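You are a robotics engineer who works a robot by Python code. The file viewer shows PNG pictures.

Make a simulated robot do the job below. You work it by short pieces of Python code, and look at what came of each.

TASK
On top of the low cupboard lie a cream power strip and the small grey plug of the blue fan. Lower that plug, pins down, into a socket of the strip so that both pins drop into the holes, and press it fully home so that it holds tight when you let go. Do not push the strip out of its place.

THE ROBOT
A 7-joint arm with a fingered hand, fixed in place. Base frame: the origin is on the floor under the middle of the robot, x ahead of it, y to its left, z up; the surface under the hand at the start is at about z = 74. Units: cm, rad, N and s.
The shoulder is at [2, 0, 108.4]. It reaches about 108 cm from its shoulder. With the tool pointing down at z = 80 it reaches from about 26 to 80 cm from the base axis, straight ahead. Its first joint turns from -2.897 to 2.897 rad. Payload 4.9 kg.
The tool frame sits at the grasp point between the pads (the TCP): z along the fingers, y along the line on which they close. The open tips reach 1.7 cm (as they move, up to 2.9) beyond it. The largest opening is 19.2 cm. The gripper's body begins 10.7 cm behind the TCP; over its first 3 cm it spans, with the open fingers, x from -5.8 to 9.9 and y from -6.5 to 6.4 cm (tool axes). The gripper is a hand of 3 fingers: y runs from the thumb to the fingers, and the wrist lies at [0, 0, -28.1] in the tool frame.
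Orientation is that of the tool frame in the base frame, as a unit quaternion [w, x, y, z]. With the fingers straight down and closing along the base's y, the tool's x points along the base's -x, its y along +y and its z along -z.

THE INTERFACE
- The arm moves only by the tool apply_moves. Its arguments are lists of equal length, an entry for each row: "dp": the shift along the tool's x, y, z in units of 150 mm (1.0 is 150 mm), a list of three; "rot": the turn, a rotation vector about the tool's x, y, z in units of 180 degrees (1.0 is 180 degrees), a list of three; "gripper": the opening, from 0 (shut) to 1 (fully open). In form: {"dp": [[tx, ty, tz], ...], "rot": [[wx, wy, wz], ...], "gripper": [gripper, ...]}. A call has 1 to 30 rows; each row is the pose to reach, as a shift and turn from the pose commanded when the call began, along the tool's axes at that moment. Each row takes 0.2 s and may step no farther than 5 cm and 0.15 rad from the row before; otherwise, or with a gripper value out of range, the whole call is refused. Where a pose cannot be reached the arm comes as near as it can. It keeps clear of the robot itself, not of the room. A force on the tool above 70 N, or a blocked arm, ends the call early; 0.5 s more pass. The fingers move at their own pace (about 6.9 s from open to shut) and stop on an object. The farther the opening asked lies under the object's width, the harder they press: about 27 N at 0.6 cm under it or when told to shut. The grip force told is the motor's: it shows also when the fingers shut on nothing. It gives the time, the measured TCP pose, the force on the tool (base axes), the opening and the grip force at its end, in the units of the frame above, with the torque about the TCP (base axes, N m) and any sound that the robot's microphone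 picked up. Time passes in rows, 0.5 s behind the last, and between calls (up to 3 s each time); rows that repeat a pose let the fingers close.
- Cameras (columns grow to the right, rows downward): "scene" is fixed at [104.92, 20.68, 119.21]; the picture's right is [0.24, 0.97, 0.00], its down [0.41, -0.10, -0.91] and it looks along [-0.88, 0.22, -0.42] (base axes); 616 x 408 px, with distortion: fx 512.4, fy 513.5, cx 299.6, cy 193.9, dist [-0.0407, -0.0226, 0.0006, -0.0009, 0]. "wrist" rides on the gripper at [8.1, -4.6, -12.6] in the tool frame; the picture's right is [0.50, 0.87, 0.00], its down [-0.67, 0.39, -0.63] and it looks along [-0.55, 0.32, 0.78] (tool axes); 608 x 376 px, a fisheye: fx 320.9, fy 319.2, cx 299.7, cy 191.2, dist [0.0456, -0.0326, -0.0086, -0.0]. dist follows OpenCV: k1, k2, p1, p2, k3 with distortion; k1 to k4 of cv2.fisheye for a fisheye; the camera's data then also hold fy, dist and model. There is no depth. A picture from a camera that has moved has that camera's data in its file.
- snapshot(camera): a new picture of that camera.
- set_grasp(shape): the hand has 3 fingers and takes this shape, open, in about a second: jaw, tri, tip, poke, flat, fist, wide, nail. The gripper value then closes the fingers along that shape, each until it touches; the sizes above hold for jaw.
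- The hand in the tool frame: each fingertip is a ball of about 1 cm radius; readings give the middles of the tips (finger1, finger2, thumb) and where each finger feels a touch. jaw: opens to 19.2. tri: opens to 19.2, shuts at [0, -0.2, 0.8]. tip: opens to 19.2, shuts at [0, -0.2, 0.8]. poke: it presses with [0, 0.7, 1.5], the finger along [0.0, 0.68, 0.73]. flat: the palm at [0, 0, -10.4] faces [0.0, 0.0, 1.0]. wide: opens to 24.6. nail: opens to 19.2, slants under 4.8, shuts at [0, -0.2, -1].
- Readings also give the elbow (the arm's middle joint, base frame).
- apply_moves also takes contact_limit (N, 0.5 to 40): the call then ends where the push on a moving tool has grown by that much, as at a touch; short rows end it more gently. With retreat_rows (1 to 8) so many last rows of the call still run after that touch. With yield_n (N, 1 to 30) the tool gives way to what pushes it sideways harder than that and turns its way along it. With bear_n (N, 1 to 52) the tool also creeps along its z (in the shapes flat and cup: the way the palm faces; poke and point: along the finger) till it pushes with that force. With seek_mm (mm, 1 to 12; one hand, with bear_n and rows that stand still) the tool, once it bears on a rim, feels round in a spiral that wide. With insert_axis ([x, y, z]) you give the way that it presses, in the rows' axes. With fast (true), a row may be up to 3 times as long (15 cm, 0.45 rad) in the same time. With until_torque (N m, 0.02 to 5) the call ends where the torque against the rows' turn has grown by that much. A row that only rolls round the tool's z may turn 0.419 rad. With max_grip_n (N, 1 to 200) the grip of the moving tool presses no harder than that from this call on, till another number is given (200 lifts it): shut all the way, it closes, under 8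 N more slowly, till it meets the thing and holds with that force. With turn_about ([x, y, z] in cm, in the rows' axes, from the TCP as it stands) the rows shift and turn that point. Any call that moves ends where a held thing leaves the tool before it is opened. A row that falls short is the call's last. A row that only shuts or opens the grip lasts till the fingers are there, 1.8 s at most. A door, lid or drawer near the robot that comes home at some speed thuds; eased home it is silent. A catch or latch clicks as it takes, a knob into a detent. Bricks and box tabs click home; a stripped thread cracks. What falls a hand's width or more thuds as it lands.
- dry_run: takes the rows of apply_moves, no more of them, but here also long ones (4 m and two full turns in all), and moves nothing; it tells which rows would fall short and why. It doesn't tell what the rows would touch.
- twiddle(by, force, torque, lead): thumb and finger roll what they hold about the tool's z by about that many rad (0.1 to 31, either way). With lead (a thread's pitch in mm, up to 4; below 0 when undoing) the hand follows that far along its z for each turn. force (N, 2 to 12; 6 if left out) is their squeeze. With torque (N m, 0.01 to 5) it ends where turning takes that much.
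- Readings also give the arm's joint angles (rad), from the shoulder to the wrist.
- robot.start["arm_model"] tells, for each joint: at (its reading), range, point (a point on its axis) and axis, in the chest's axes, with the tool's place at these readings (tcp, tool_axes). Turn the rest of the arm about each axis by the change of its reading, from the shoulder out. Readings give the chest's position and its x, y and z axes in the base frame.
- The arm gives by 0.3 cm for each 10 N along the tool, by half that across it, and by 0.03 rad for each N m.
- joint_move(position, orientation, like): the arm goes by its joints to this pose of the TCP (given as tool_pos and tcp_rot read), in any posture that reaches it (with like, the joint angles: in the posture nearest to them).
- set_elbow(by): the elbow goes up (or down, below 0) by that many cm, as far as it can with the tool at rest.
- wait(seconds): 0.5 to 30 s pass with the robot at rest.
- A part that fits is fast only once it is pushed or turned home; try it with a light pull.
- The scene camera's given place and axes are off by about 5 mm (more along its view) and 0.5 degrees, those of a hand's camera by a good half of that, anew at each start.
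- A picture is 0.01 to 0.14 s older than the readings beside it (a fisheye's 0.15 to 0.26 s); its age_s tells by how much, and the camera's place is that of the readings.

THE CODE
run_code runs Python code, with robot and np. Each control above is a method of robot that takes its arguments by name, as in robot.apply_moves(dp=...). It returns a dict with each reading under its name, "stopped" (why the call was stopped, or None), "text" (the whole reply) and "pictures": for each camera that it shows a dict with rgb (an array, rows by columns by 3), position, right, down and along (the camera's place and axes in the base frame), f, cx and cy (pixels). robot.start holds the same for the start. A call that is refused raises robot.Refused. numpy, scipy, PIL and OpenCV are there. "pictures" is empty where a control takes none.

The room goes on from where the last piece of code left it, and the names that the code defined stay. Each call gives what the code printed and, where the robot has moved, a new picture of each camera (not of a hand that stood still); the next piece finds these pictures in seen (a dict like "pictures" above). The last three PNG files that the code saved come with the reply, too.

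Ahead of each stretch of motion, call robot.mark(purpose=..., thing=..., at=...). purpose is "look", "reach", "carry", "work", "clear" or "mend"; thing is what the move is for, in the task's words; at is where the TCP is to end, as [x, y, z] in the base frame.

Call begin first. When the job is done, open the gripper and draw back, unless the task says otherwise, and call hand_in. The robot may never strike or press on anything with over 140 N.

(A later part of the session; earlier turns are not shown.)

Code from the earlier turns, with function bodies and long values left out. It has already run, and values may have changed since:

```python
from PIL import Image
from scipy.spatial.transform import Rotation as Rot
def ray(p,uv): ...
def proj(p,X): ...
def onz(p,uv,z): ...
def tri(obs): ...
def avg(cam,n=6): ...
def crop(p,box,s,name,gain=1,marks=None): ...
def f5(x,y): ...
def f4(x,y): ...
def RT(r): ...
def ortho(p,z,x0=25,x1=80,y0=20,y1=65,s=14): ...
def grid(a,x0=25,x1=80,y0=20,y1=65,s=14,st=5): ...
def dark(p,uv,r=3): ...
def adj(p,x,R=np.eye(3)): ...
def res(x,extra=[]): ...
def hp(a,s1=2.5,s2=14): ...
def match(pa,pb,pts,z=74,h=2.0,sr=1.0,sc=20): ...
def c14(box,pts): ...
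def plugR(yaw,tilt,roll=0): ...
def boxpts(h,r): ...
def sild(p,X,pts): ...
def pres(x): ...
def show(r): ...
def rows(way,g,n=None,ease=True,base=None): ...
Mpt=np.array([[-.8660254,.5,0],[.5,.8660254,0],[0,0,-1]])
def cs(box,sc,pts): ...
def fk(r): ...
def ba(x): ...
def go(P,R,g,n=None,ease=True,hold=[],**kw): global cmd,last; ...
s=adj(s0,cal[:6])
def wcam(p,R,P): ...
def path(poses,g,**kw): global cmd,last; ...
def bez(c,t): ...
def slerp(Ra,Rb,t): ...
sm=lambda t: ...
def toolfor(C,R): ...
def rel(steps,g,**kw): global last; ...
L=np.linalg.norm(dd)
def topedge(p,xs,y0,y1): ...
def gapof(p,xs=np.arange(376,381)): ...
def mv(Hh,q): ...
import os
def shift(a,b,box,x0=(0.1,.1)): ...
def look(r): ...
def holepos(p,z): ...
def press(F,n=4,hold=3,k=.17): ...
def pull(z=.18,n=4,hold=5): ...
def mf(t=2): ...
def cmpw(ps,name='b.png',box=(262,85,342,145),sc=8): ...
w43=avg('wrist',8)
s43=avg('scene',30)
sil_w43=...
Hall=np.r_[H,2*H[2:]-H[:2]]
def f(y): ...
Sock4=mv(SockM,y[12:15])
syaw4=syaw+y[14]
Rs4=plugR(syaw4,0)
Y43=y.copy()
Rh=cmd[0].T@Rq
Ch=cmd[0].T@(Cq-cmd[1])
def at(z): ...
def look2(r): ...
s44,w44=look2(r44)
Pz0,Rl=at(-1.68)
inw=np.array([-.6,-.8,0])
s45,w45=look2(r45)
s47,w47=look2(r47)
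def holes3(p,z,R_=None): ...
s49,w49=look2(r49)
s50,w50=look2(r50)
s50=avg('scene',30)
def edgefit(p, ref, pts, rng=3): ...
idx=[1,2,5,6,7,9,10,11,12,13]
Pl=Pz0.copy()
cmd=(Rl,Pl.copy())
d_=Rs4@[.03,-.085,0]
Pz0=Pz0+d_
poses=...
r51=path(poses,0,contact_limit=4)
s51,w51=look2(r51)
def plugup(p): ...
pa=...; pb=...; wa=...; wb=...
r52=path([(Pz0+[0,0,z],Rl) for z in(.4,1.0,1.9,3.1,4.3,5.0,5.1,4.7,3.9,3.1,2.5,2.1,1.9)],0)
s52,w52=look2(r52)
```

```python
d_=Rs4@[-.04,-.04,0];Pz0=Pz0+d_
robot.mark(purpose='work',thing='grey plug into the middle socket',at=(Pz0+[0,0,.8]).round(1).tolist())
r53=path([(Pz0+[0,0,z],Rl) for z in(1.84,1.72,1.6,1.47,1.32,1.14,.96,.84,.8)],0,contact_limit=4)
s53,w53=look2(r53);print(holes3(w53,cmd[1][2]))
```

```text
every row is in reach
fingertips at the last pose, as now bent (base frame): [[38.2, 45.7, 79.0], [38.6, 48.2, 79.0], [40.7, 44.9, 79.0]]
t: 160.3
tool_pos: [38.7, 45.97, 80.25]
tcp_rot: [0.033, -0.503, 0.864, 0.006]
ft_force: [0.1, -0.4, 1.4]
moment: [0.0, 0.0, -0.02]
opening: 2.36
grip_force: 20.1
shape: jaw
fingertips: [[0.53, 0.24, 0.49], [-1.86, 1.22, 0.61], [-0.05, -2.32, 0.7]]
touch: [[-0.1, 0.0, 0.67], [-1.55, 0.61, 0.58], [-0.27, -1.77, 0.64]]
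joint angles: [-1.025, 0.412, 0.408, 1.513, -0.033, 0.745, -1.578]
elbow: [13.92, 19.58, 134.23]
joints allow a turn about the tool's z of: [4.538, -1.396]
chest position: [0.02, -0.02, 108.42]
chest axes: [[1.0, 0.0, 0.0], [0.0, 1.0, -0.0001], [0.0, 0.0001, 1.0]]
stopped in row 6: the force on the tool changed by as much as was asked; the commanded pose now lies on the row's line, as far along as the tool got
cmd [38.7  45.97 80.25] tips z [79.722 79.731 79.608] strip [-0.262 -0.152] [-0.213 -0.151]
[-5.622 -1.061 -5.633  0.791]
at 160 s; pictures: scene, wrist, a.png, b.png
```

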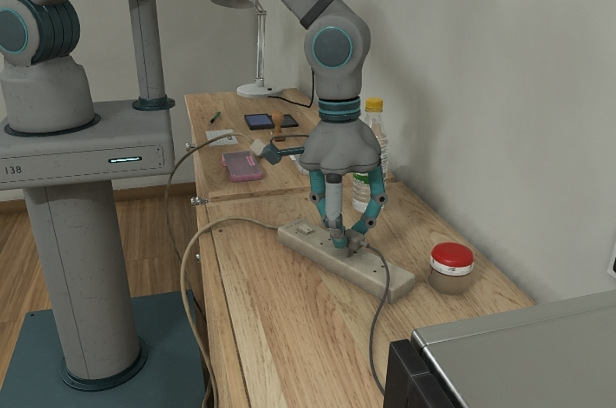

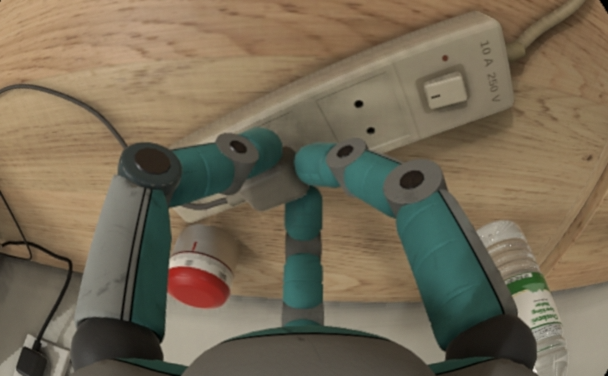

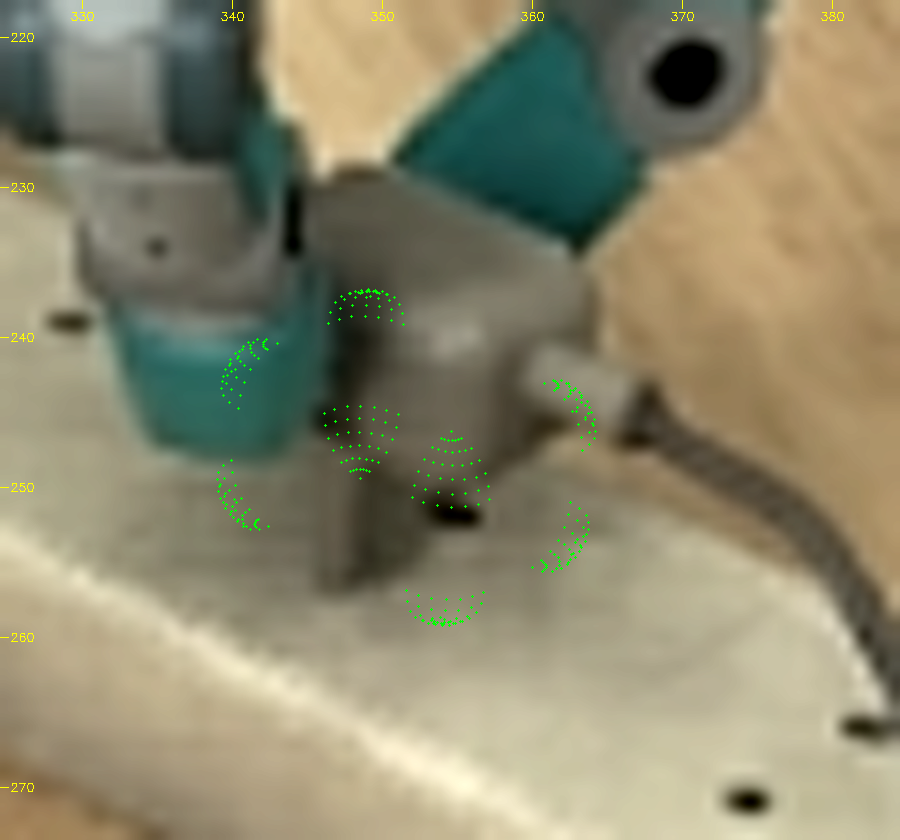

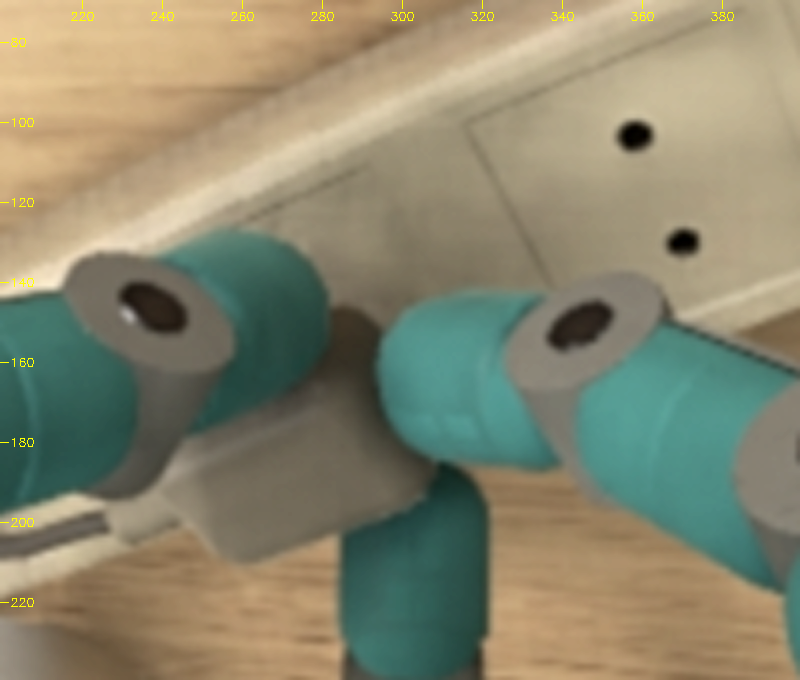

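```python
Pl=Pz0.copy();Pl[2]=80.45;cmd=(Rl,Pl.copy());Cc=Rl@Ch
def yawed(P,a,z): 
    Q=plugR(a,0);return (P+Cc-Q@Cc+[0,0,z],Q@Rl)
poses=[yawed(Pl,-.03*a,z) for a,z in[(.4,.06),(.9,.06),(1,0),(1,-.08),(1,-.19),(1,-.33),(1,-.5),(1,-.68),(1,-.78)]]
r54=path(poses,0,contact_limit=4)
Pz0,Rl=yawed(Pz0,-.03,0)
s54,w54=look2(r54);print(holes3(w54,cmd[1][2]))
```

```text
every row is in reach
fingertips at the last pose, as now bent (base frame): [[38.2, 45.8, 79.0], [38.7, 48.3, 79.0], [40.7, 44.9, 79.0]]
t: 162.1
tool_pos: [38.75, 46.18, 80.3]
tcp_rot: [0.034, -0.492, 0.87, 0.005]
ft_force: [0.3, 0.1, 0.1]
moment: [-0.03, -0.01, -0.01]
opening: 2.36
grip_force: 19.5
shape: jaw
fingertips: [[0.53, 0.24, 0.49], [-1.86, 1.22, 0.61], [-0.05, -2.32, 0.7]]
touch: [[-0.04, 0.03, 0.63], [-1.62, 0.59, 0.64], [-0.34, -1.78, 0.61]]
joint angles: [-1.025, 0.415, 0.407, 1.508, -0.035, 0.747, -1.552]
elbow: [14.31, 19.92, 134.36]
joints allow a turn about the tool's z of: [4.538, -1.396]
chest position: [0.02, -0.02, 108.42]
chest axes: [[1.0, 0.0, 0.0], [0.0, 1.0, -0.0001], [0.0, 0.0001, 1.0]]
stopped in row 6: the force on the tool changed by as much as was asked; the commanded pose now lies on the row's line, as far along as the tool got
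cmd [38.75 46.18 80.3 ] tips z [79.771 79.78  79.662] strip [-0.238 -0.151] [-0.26  -0.175]
[-5.699 -1.043 -5.704  0.809]
at 162 s; pictures: scene, wrist, a.png, b.png
```

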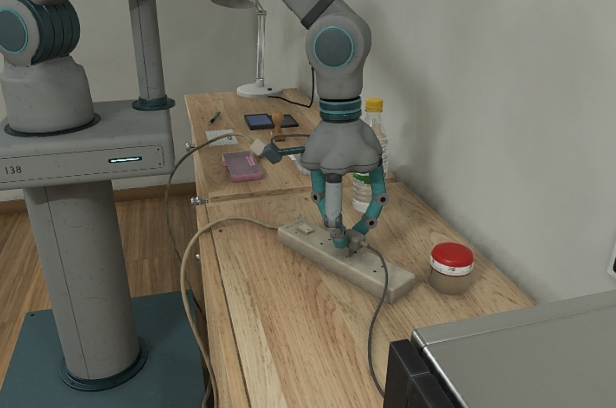

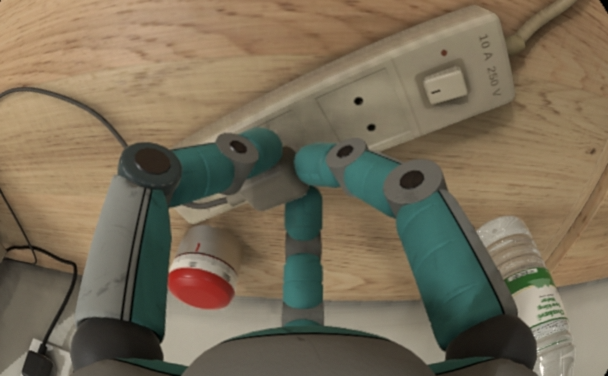

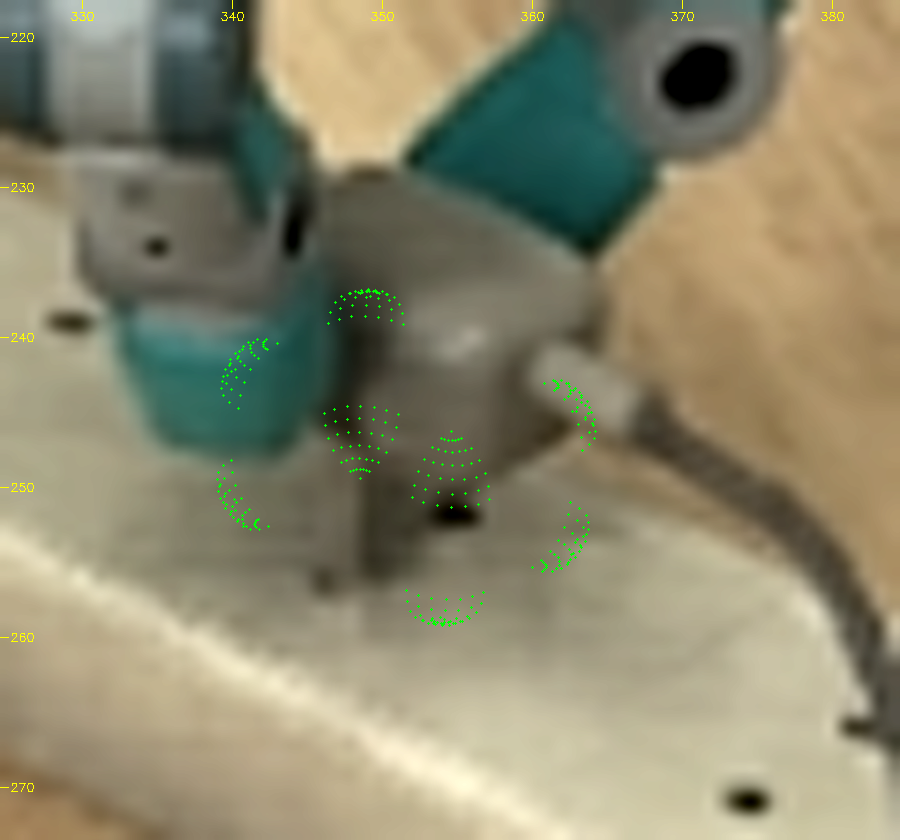

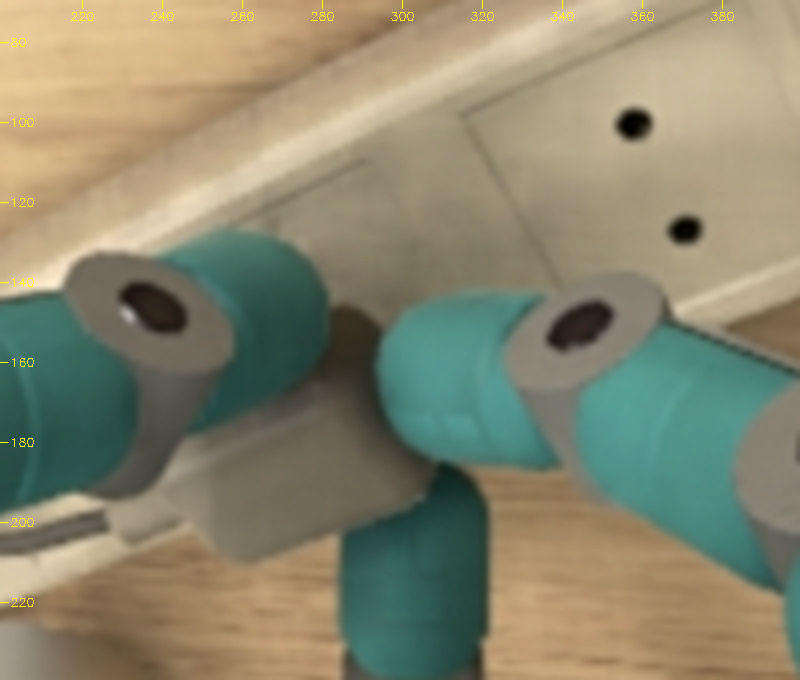

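```python
Pl=Pz0.copy();Pl[2]=80.47;cmd=(Rl,Pl.copy());d_=Rs4@[-.075,-.015,0];Pz0=Pz0+d_
poses=[(Pl+d_*a+[0,0,z],Rl) for a,z in[(.4,.02),(.9,.0),(1,-.04),(1,-.11),(1,-.2),(1,-.33),(1,-.5),(1,-.68),(1,-.78)]]
r55=path(poses,0,contact_limit=4)
s55,w55=look2(r55);print(holes3(w55,cmd[1][2]),shift(s47,s55,(350,238,372,256),(.1,-1)))
```

```text
every row is in reach
fingertips at the last pose, as now bent (base frame): [[38.2, 45.7, 79.0], [38.6, 48.3, 79.0], [40.7, 44.8, 79.0]]
t: 164.0
tool_pos: [38.7, 46.03, 80.32]
tcp_rot: [0.034, -0.493, 0.869, 0.005]
ft_force: [-0.6, 0.6, 1.2]
moment: [-0.02, -0.01, -0.02]
opening: 2.36
grip_force: 20.3
shape: jaw
fingertips: [[0.53, 0.24, 0.49], [-1.86, 1.22, 0.61], [-0.05, -2.32, 0.7]]
touch: [[-0.1, 0.04, 0.55], [-1.56, 0.6, 0.62], [-0.29, -1.75, 0.56]]
joint angles: [-1.026, 0.412, 0.408, 1.513, -0.037, 0.744, -1.55]
elbow: [13.94, 20.03, 134.27]
joints allow a turn about the tool's z of: [4.538, -1.396]
chest position: [0.02, -0.02, 108.42]
chest axes: [[1.0, 0.0, 0.0], [0.0, 1.0, -0.0001], [0.0, 0.0001, 1.0]]
stopped in row 7: the force on the tool changed by as much as was asked; the commanded pose now lies on the row's line, as far along as the tool got
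cmd [38.7  46.03 80.32] tips z [79.791 79.8   79.683] strip [-0.248 -0.149] [-0.228 -0.169]
[-5.662 -0.982 -5.664  0.88 ] [ 0.264 -0.765]
at 164 s; pictures: scene, wrist, a.png, b.png
```

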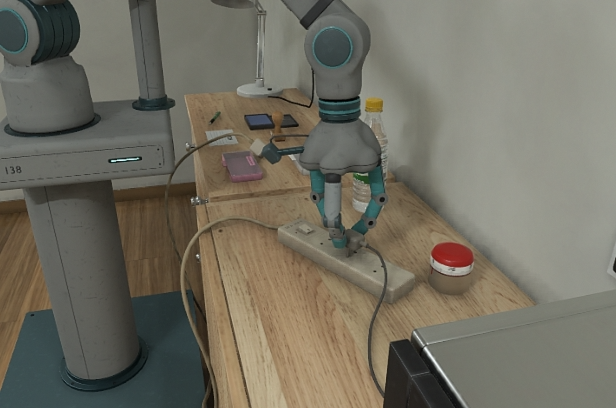

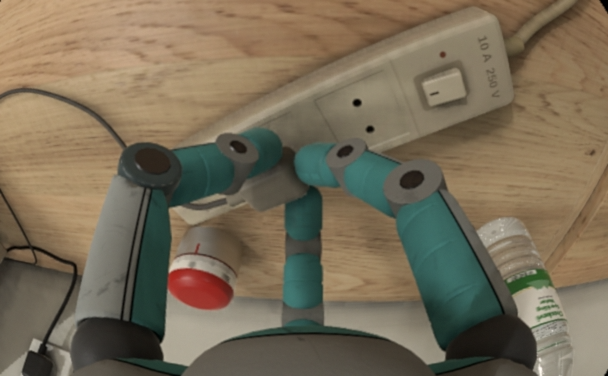

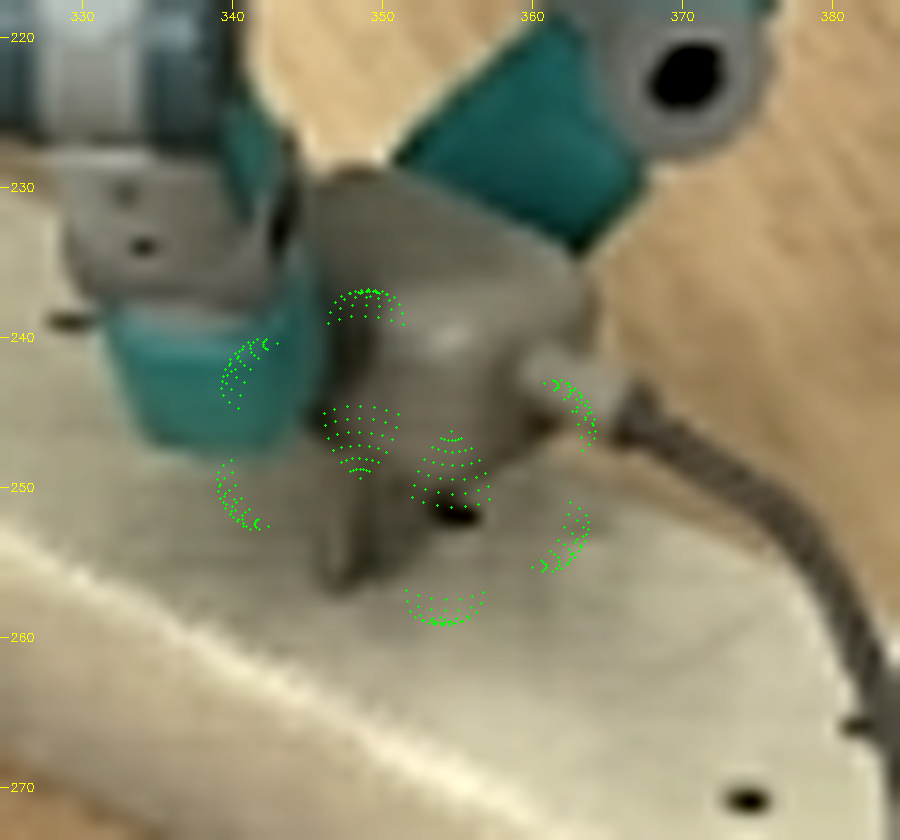

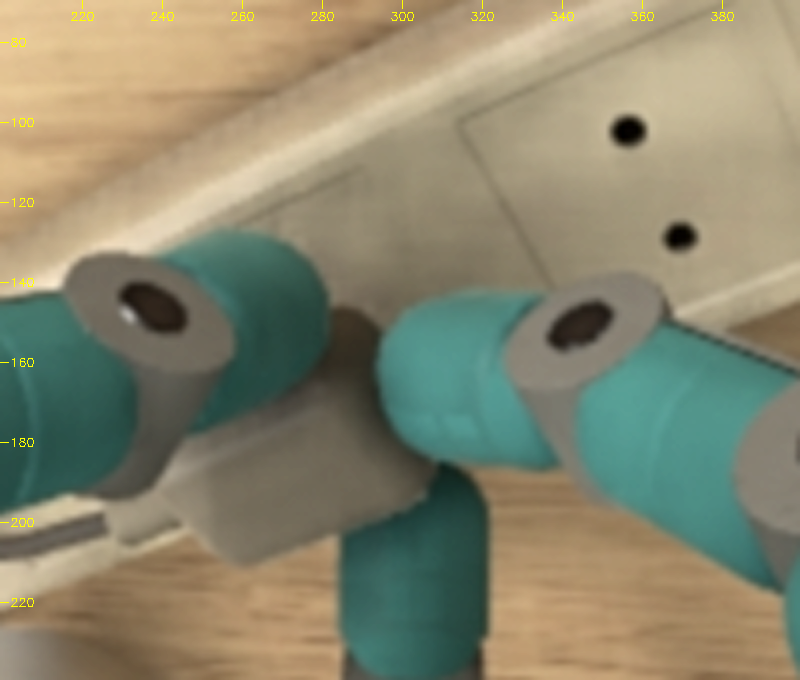

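```python
def rel_sock(p,z):
    v=wcam(p,Rl,np.array([0,0,z-.15]));Hh=np.array([onz(v,dark(p,dark(p,u,10),6),76.75) for u in proj(v,mv(Hall,Y43[12:15])[4:]-[Pz0[0],Pz0[1],0])])
    lamp=onz(v,dark(p,dark(p,proj(v,LAMP-[Pz0[0],Pz0[1],0])[0],8),5),76.8) if LAMP is not None else None
    return Hh,lamp
LAMP=None
v=wcam(w55,Rl,np.array([Pz0[0],Pz0[1],80.3]));LAMP=onz(v,dark(w55,(442,54),5),76.8)
Hh,lp=rel_sock(w55,80.45);a0=np.arctan2(*(Hh.mean(0)-lp)[[1,0]]);e=Hh[1]-Hh[0];ya0=np.arctan2(e[1],e[0])-np.pi/2
for k,p,sp,z in((44,w44,s44,79.8),(47,w47,s47,79.43),(51,w51,s51,79.55),('b',wb,pb,78.95),(49,w49,s49,80.42),(50,w50,s50,80.45),(53,w53,s53,80.43),(54,w54,s54,80.44),(55,w55,s55,80.43)):
    Hh,lp=rel_sock(p,z);ya=ya0+np.arctan2(*(Hh.mean(0)-lp)[[1,0]])-a0;Q=plugR(ya,0)
    c=(Rl@Ch-(Hh.mean(0)+Q@[L,0,0]))@Q
    up=(z-78.82)*5.5
    print(k,'pos',c[:2],'yaw',round(np.degrees(syaw4-ya),2),'scene',shift(pb,sp,(350,240,370,256),(up*.06,.55-up))-shift(pb,sp,(368,266,380,276)),edgefit(p,w43,sil_w43[idx])[2:8])
ims=[]
for p in(s50,s53,s54,s55):
    crop(p,(341,244,361,262),18,'t.png',3.0,proj(s,mv(Hall,Y43[12:15])[2:4])+shift(s43,p,(368,266,380,276)));ims.append(np.array(Image.open('t.png')))
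os.remove('t.png');Image.fromarray(np.hstack(ims)).save('a.png')
```

```text
44 pos [0.021 0.074] yaw 1.36 scene [ 0.792 -4.941] [ 0.303  0.019  0.066  0.186 -0.209 -0.467]
47 pos [-0.    -0.042] yaw 1.12 scene [-0.067 -2.822] [ 0.101 -0.058  0.613  0.835  0.668  0.577]
51 pos [ 0.005 -0.062] yaw 1.22 scene [ 0.263 -3.417] [ 0.052 -0.031  0.741  0.796  0.611  0.584]
b pos [-0.028 -0.06 ] yaw 1.34 scene [0. 0.] [-0.247  0.576  0.99   0.933  0.589  0.631]
49 pos [ 0.119 -0.002] yaw 1.17 scene [ 1.302 -8.276] [-0.143  0.211  0.79   1.192  0.766  0.807]
50 pos [-0.027 -0.03 ] yaw 1.17 scene [ 0.428 -8.511] [0.034 0.179 0.813 1.109 0.82  0.811]
53 pos [ 0.01  -0.108] yaw 1.32 scene [ 0.395 -8.32 ] [-0.207  0.617  1.454  1.352  0.899  0.848]
54 pos [ 0.086 -0.073] yaw -0.09 scene [ 0.931 -8.095] [-0.201  0.604  0.991  1.18   0.829  0.847]
55 pos [-0.025 -0.134] yaw -0.05 scene [ 0.124 -8.262] [-0.293  0.628  1.425  1.38   1.276  1.7  ]
at 164 s; pictures: a.png
```

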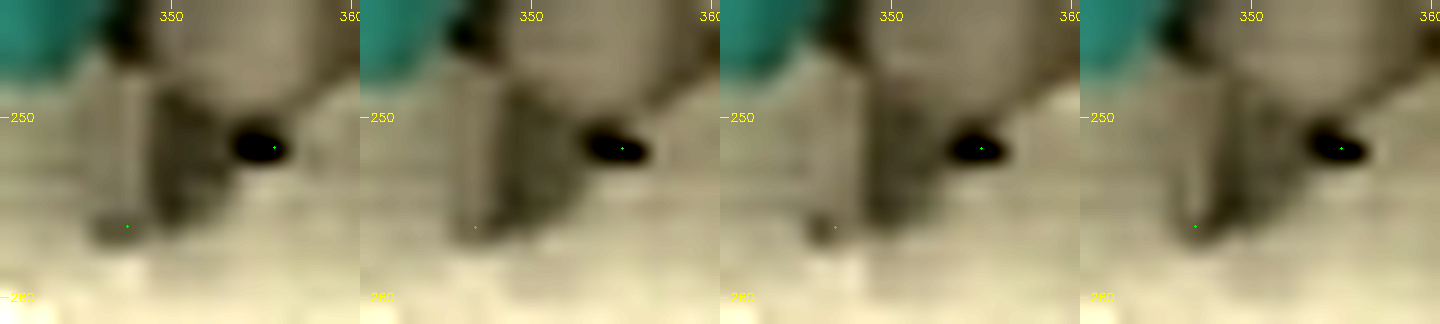

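```python
print(Pz0,Rl,cmd,Ch,Rh,inw)
print(r55['text'])
sc,wr=look2(r55)
```

```text
[38.686 46.127 78.88 ] [[-0.516 -0.855  0.057]
 [-0.854  0.518  0.043]
 [-0.067 -0.026 -0.997]] (array([[-0.511, -0.858,  0.054],
       [-0.857,  0.514,  0.042],
       [-0.064, -0.025, -0.998]]), array([38.7 , 46.03, 80.32])) [-1.516 -0.907  1.159] [[ 0.845  0.531 -0.062]
 [ 0.531 -0.847 -0.02 ]
 [-0.063 -0.017 -0.998]] [-0.6 -0.8  0. ]
t: 164.0
tool_pos: [38.7, 46.03, 80.32]
tcp_rot: [0.034, -0.493, 0.869, 0.005]
ft_force: [-0.6, 0.6, 1.2]
moment: [-0.02, -0.01, -0.02]
opening: 2.36
grip_force: 20.3
shape: jaw
fingertips: [[0.53, 0.24, 0.49], [-1.86, 1.22, 0.61], [-0.05, -2.32, 0.7]]
touch: [[-0.1, 0.04, 0.55], [-1.56, 0.6, 0.62], [-0.29, -1.75, 0.56]]
joint angles: [-1.026, 0.412, 0.408, 1.513, -0.037, 0.744, -1.55]
elbow: [13.94, 20.03, 134.27]
joints allow a turn about the tool's z of: [4.538, -1.396]
chest position: [0.02, -0.02, 108.42]
chest axes: [[1.0, 0.0, 0.0], [0.0, 1.0, -0.0001], [0.0, 0.0001, 1.0]]
stopped in row 7: the force on the tool changed by as much as was asked; the commanded pose now lies on the row's line, as far along as the tool got
cmd [38.7  46.03 80.32] tips z [79.791 79.8   79.683] strip [-0.25  -0.149] [-0.22  -0.166]
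at 164 s; pictures: a.png, b.png
```

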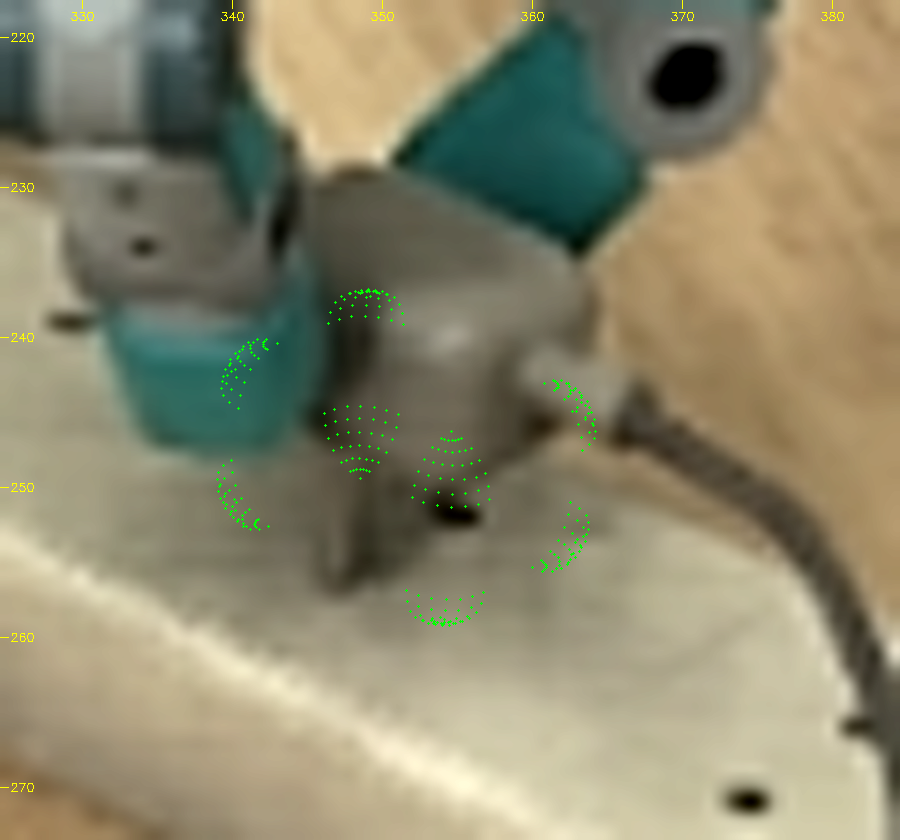

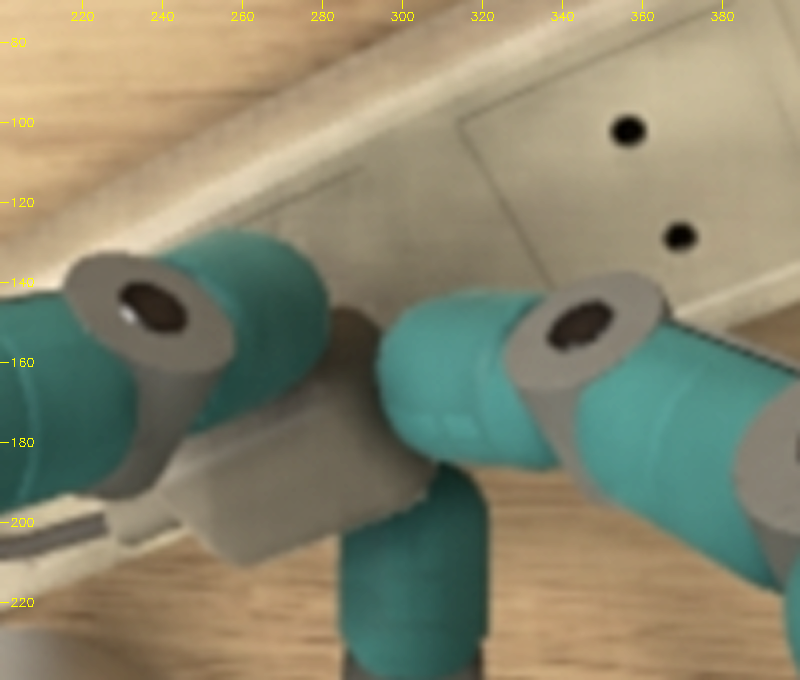

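```python
from PIL import Image
Image.fromarray(np.clip(sc['rgb'],0,255).astype(np.uint8)).resize((1232,816),Image.LANCZOS).save('a.png')
Image.fromarray(np.clip(wr['rgb'],0,255).astype(np.uint8)).resize((1216,752),Image.LANCZOS).save('b.png')
crop(sc,(250,180,450,320),6,'c.png',1.3)
```

```text
at 164 s; pictures: a.png, b.png, c.png
```

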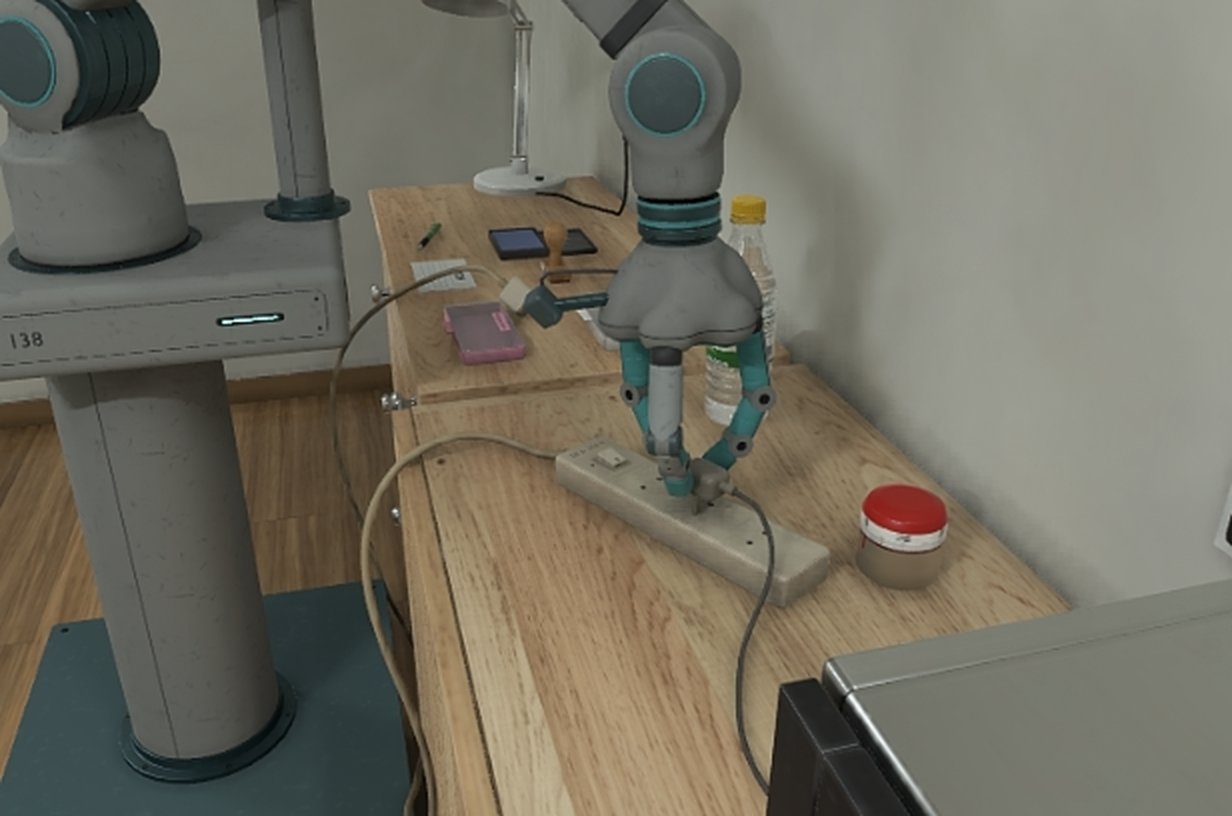

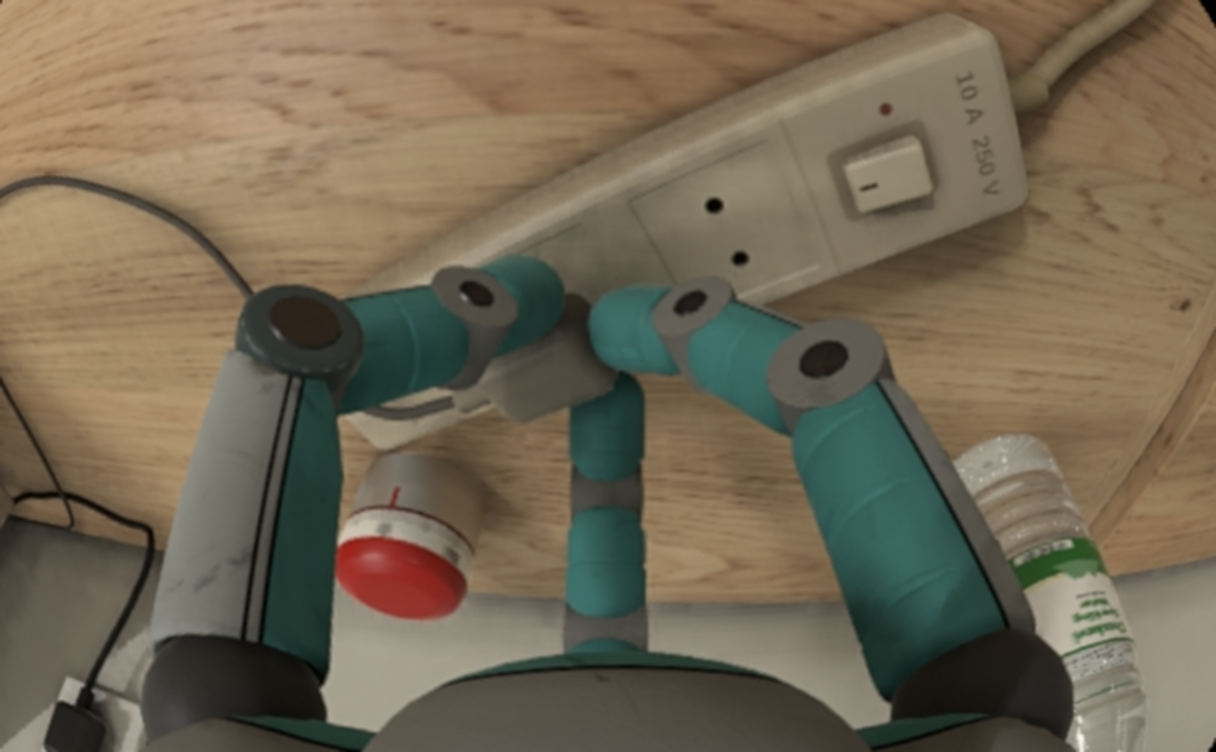

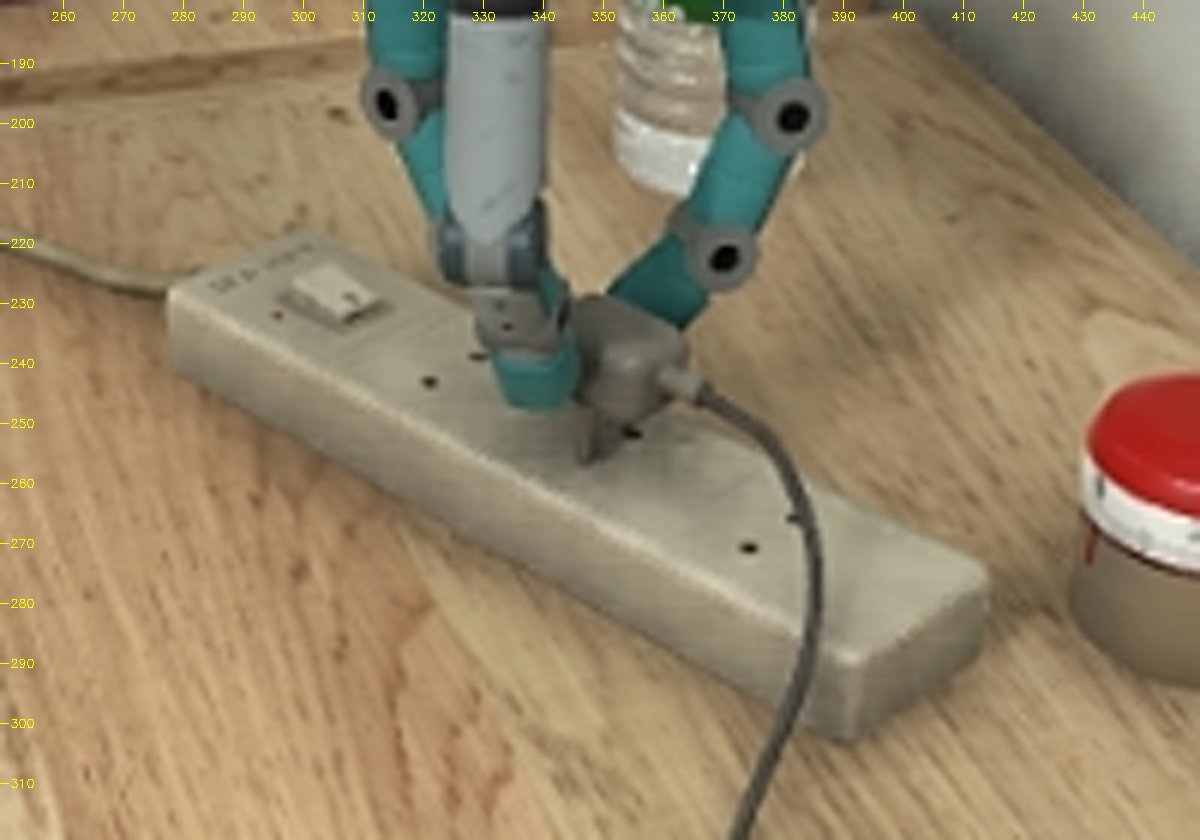

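```python
import re
names=sorted([k for k in globals() if re.fullmatch(r'[swr]\d+[a-z]?',k)],key=lambda k:(int(re.findall(r'\d+',k)[0]),k))
from PIL import ImageDraw
def tile(pics,box,k,name,g=1.8,cols=3):
    w=(box[2]-box[0])*k;h=(box[3]-box[1])*k
    im=Image.new('RGB',(w*cols,h*((len(pics)+cols-1)//cols)))
    for i,(n,p) in enumerate(pics):
        a=Image.fromarray(np.clip(np.array(p['rgb'],float)*g,0,255).astype(np.uint8)).crop(box).resize((w,h),Image.BICUBIC)
        ImageDraw.Draw(a).text((5,5),n,fill=(255,0,0))
        im.paste(a,((i%cols)*w,(i//cols)*h))
    im.save(name)
tile([(f's{i}',globals()[f's{i}']) for i in (43,44,45,48,49,50,51,52,53,54,55)],(332,220,372,264),9,'a.png',cols=4)
```

```text
at 164 s; pictures: a.png
```

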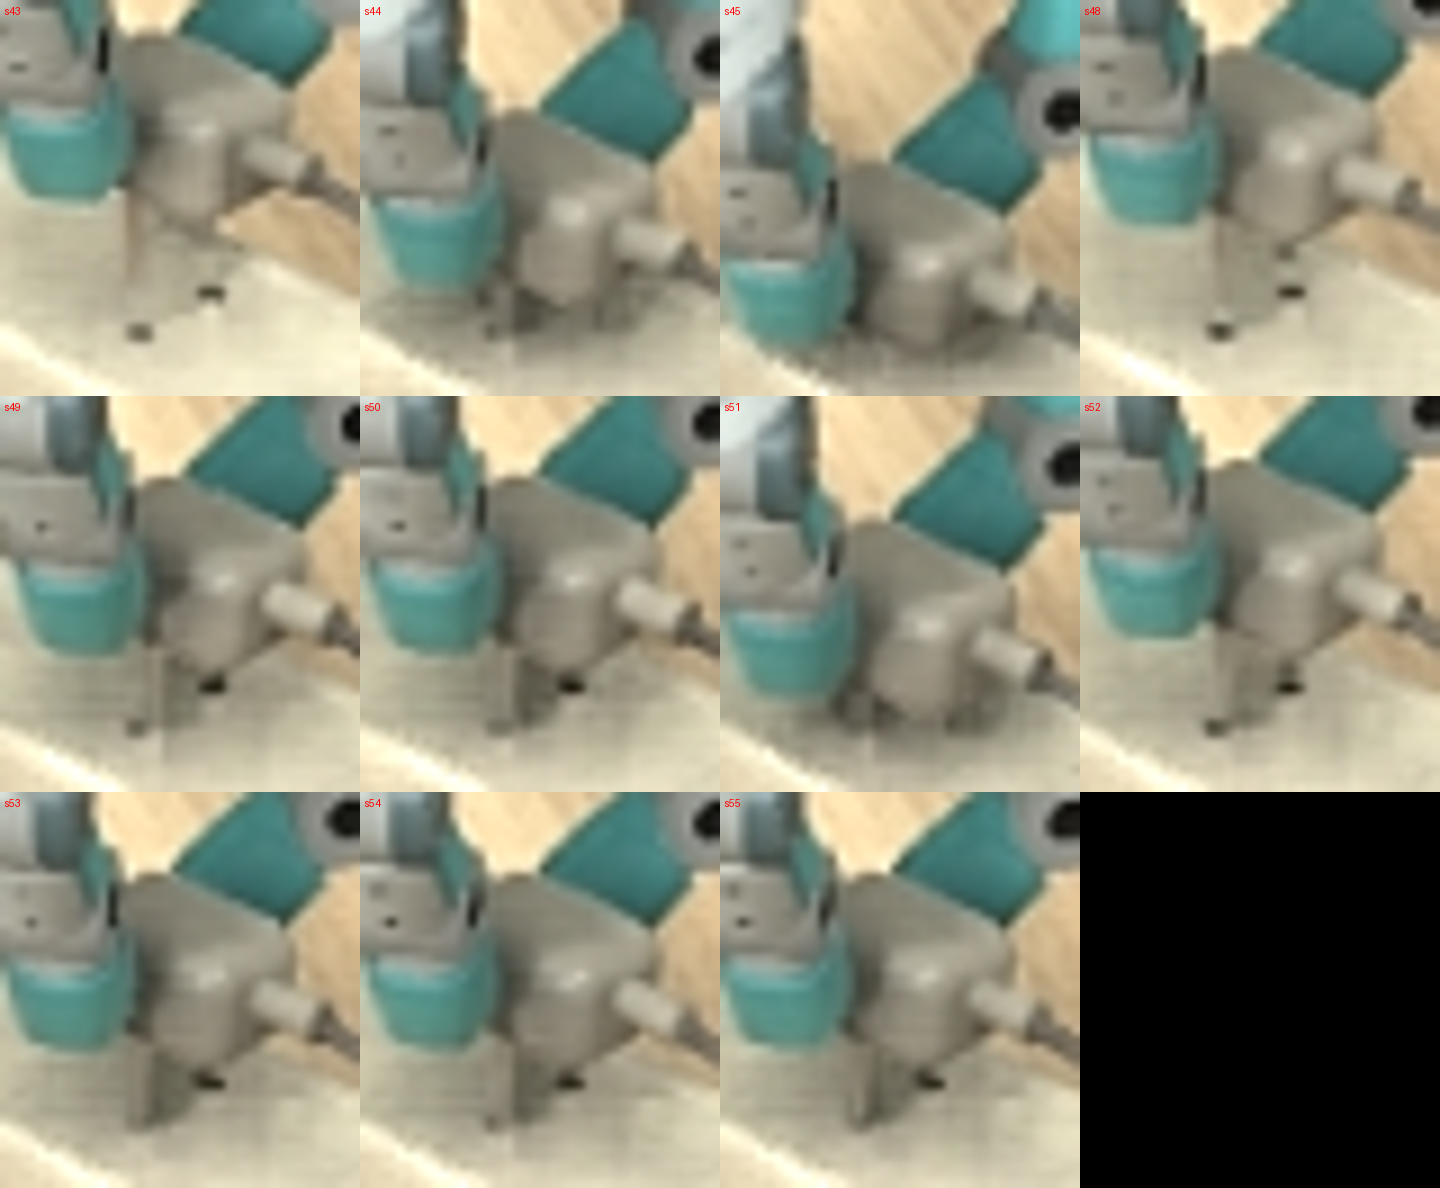

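```python
Pl=Pz0.copy();Pl[2]=80.45;cmd=(Rl,Pl.copy())
d_=Rs4@np.array([.055,.055,0]);Pz0=Pz0+d_
robot.mark(purpose="carry",thing="grey plug into the socket of the strip",at=(Pl+d_+[0,0,-.78]).tolist())
poses=[(Pl+d_*a+[0,0,z],Rl) for a,z in [(.4,.04),(.9,.04),(1,0),(1,-.08),(1,-.19),(1,-.33),(1,-.5),(1,-.68),(1,-.78)]]
r56=path(poses,0,contact_limit=4)
s56,w56=look2(r56)
```

```text
every row is in reach
fingertips at the last pose, as now bent (base frame): [[38.2, 45.8, 78.9], [38.7, 48.3, 79.0], [40.7, 44.9, 78.9]]
t: 166.0
tool_pos: [38.68, 46.06, 79.52]
tcp_rot: [0.034, -0.493, 0.87, 0.005]
ft_force: [0.4, 0.1, -0.6]
moment: [-0.02, 0.03, -0.02]
opening: 2.34
grip_force: 19.8
shape: jaw
fingertips: [[0.53, 0.24, 0.49], [-1.9, 1.22, 0.57], [0.01, -2.36, 0.69]]
touch: [[-0.15, 0.02, 0.58], [-1.59, 0.6, 0.58], [-0.28, -1.6, 0.68]]
joint angles: [-1.026, 0.426, 0.414, 1.506, -0.037, 0.733, -1.55]
elbow: [13.94, 20.23, 134.08]
joints allow a turn about the tool's z of: [4.538, -1.396]
chest position: [0.02, -0.02, 108.42]
chest axes: [[1.0, 0.0, 0.0], [0.0, 1.0, -0.0001], [0.0, 0.0001, 1.0]]
cmd [38.709 46.202 79.67 ] tips z [78.991 79.043 78.89 ] strip [-0.256 -0.152] [-0.247 -0.148]
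at 166 s; pictures: scene, wrist, a.png, b.png
```

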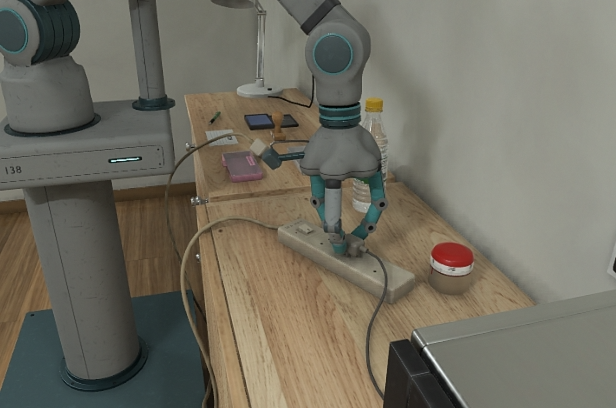

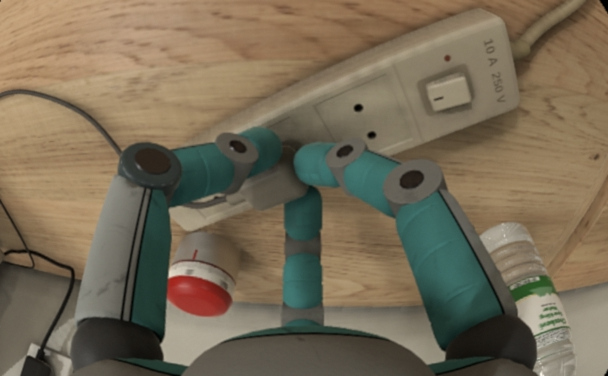

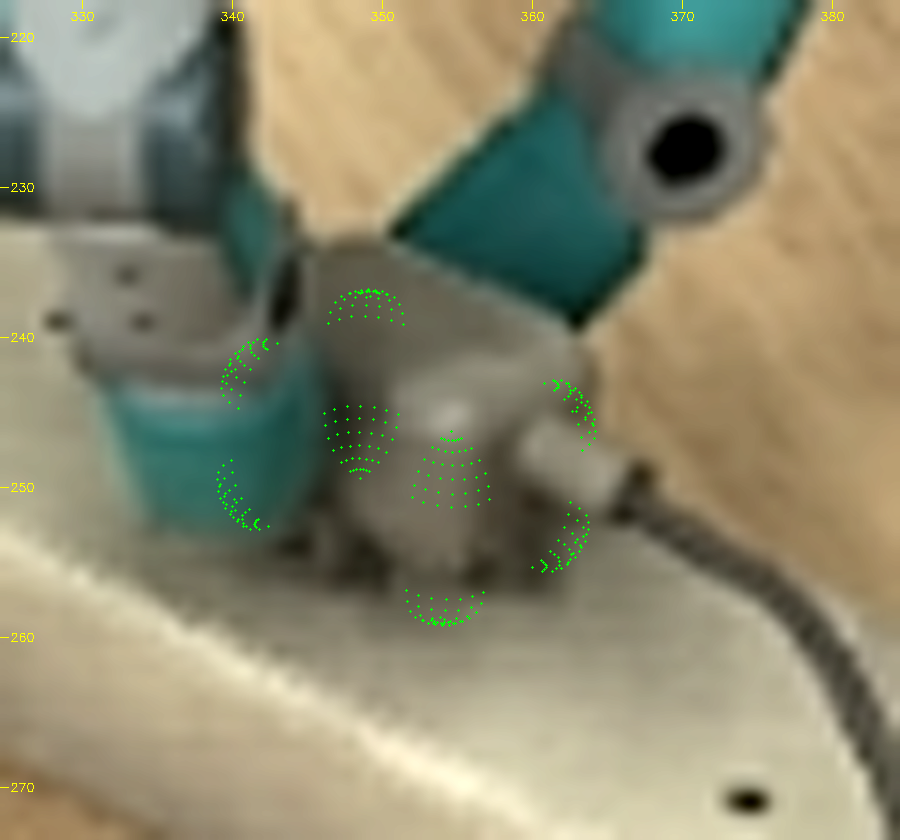

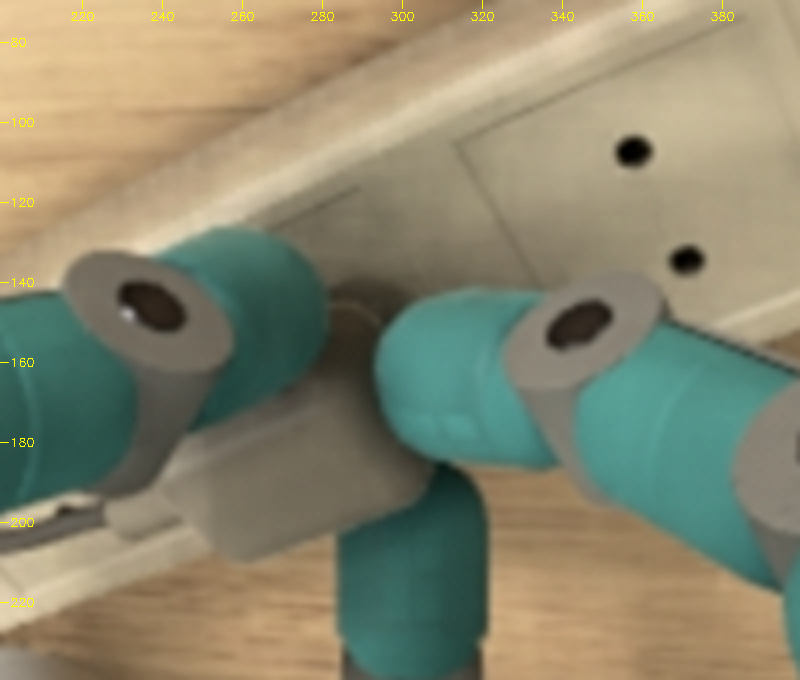

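```python
Rup3=plugR(syaw4+np.pi/3,0)@Mpt
print(np.degrees(Rot.from_matrix(Rl.T@Rup3).as_rotvec()))
Cc=Pz0+Rl@Ch;print('centre',Cc,Sock4)
P0=cmd[1].copy();Ptop=np.array([Cc[0],Cc[1],81.75])
robot.mark(purpose="reach",thing="top of the grey plug",at=Ptop.tolist())
poses=[(P0,Rl)]*4
for zf,xf in [(.08,0),(.28,0),(.55,.05),(.8,.25),(.95,.6),(1,.9),(1,1)]:
    P=P0+(Ptop-P0)*[xf,xf,zf]
    Rr=Rl@Rot.from_rotvec(Rot.from_matrix(Rl.T@Rup3).as_rotvec()*xf).as_matrix()
    poses.append((P,Rr))
assert np.linalg.norm(Rot.from_matrix(Rl.T@Rup3).as_rotvec())<.15
r57=path(poses,3.9/19.2)
s57,w57=look2(r57);print(plugup(s57))
```

```text
[-1.467  3.83   1.069]
centre [40.332 47.076 77.849] [40.403 47.188 76.753]
every row is in reach
fingertips at the last pose, as now bent (base frame): [[39.8, 46.7, 81.0], [40.4, 49.1, 81.0], [42.3, 45.7, 80.8]]
t: 169.1
tool_pos: [40.29, 46.89, 81.42]
tcp_rot: [-0.002, -0.484, 0.875, 0.0]
ft_force: [-0.7, -0.2, -0.3]
moment: [0.05, 0.0, -0.02]
opening: 3.85
grip_force: 0.1
shape: jaw
fingertips: [[2.47, 1.37, 0.68], [-2.5, 1.3, 0.85], [-0.08, -2.86, 0.83]]
joint angles: [-0.998, 0.503, 0.358, 1.391, 0.002, 0.892, -1.585]
elbow: [15.75, 21.05, 133.15]
joints allow a turn about the tool's z of: [4.538, -1.396]
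chest position: [0.02, -0.02, 108.42]
chest axes: [[1.0, 0.0, 0.0], [0.0, 1.0, -0.0001], [0.0, 0.0001, 1.0]]
cmd [40.332 47.076 81.75 ] tips z [80.751 80.564 80.584] strip [-0.269 -0.122] [-0.256 -0.162]
0.8213182362855007
at 169 s; pictures: scene, wrist, a.png, b.png
```

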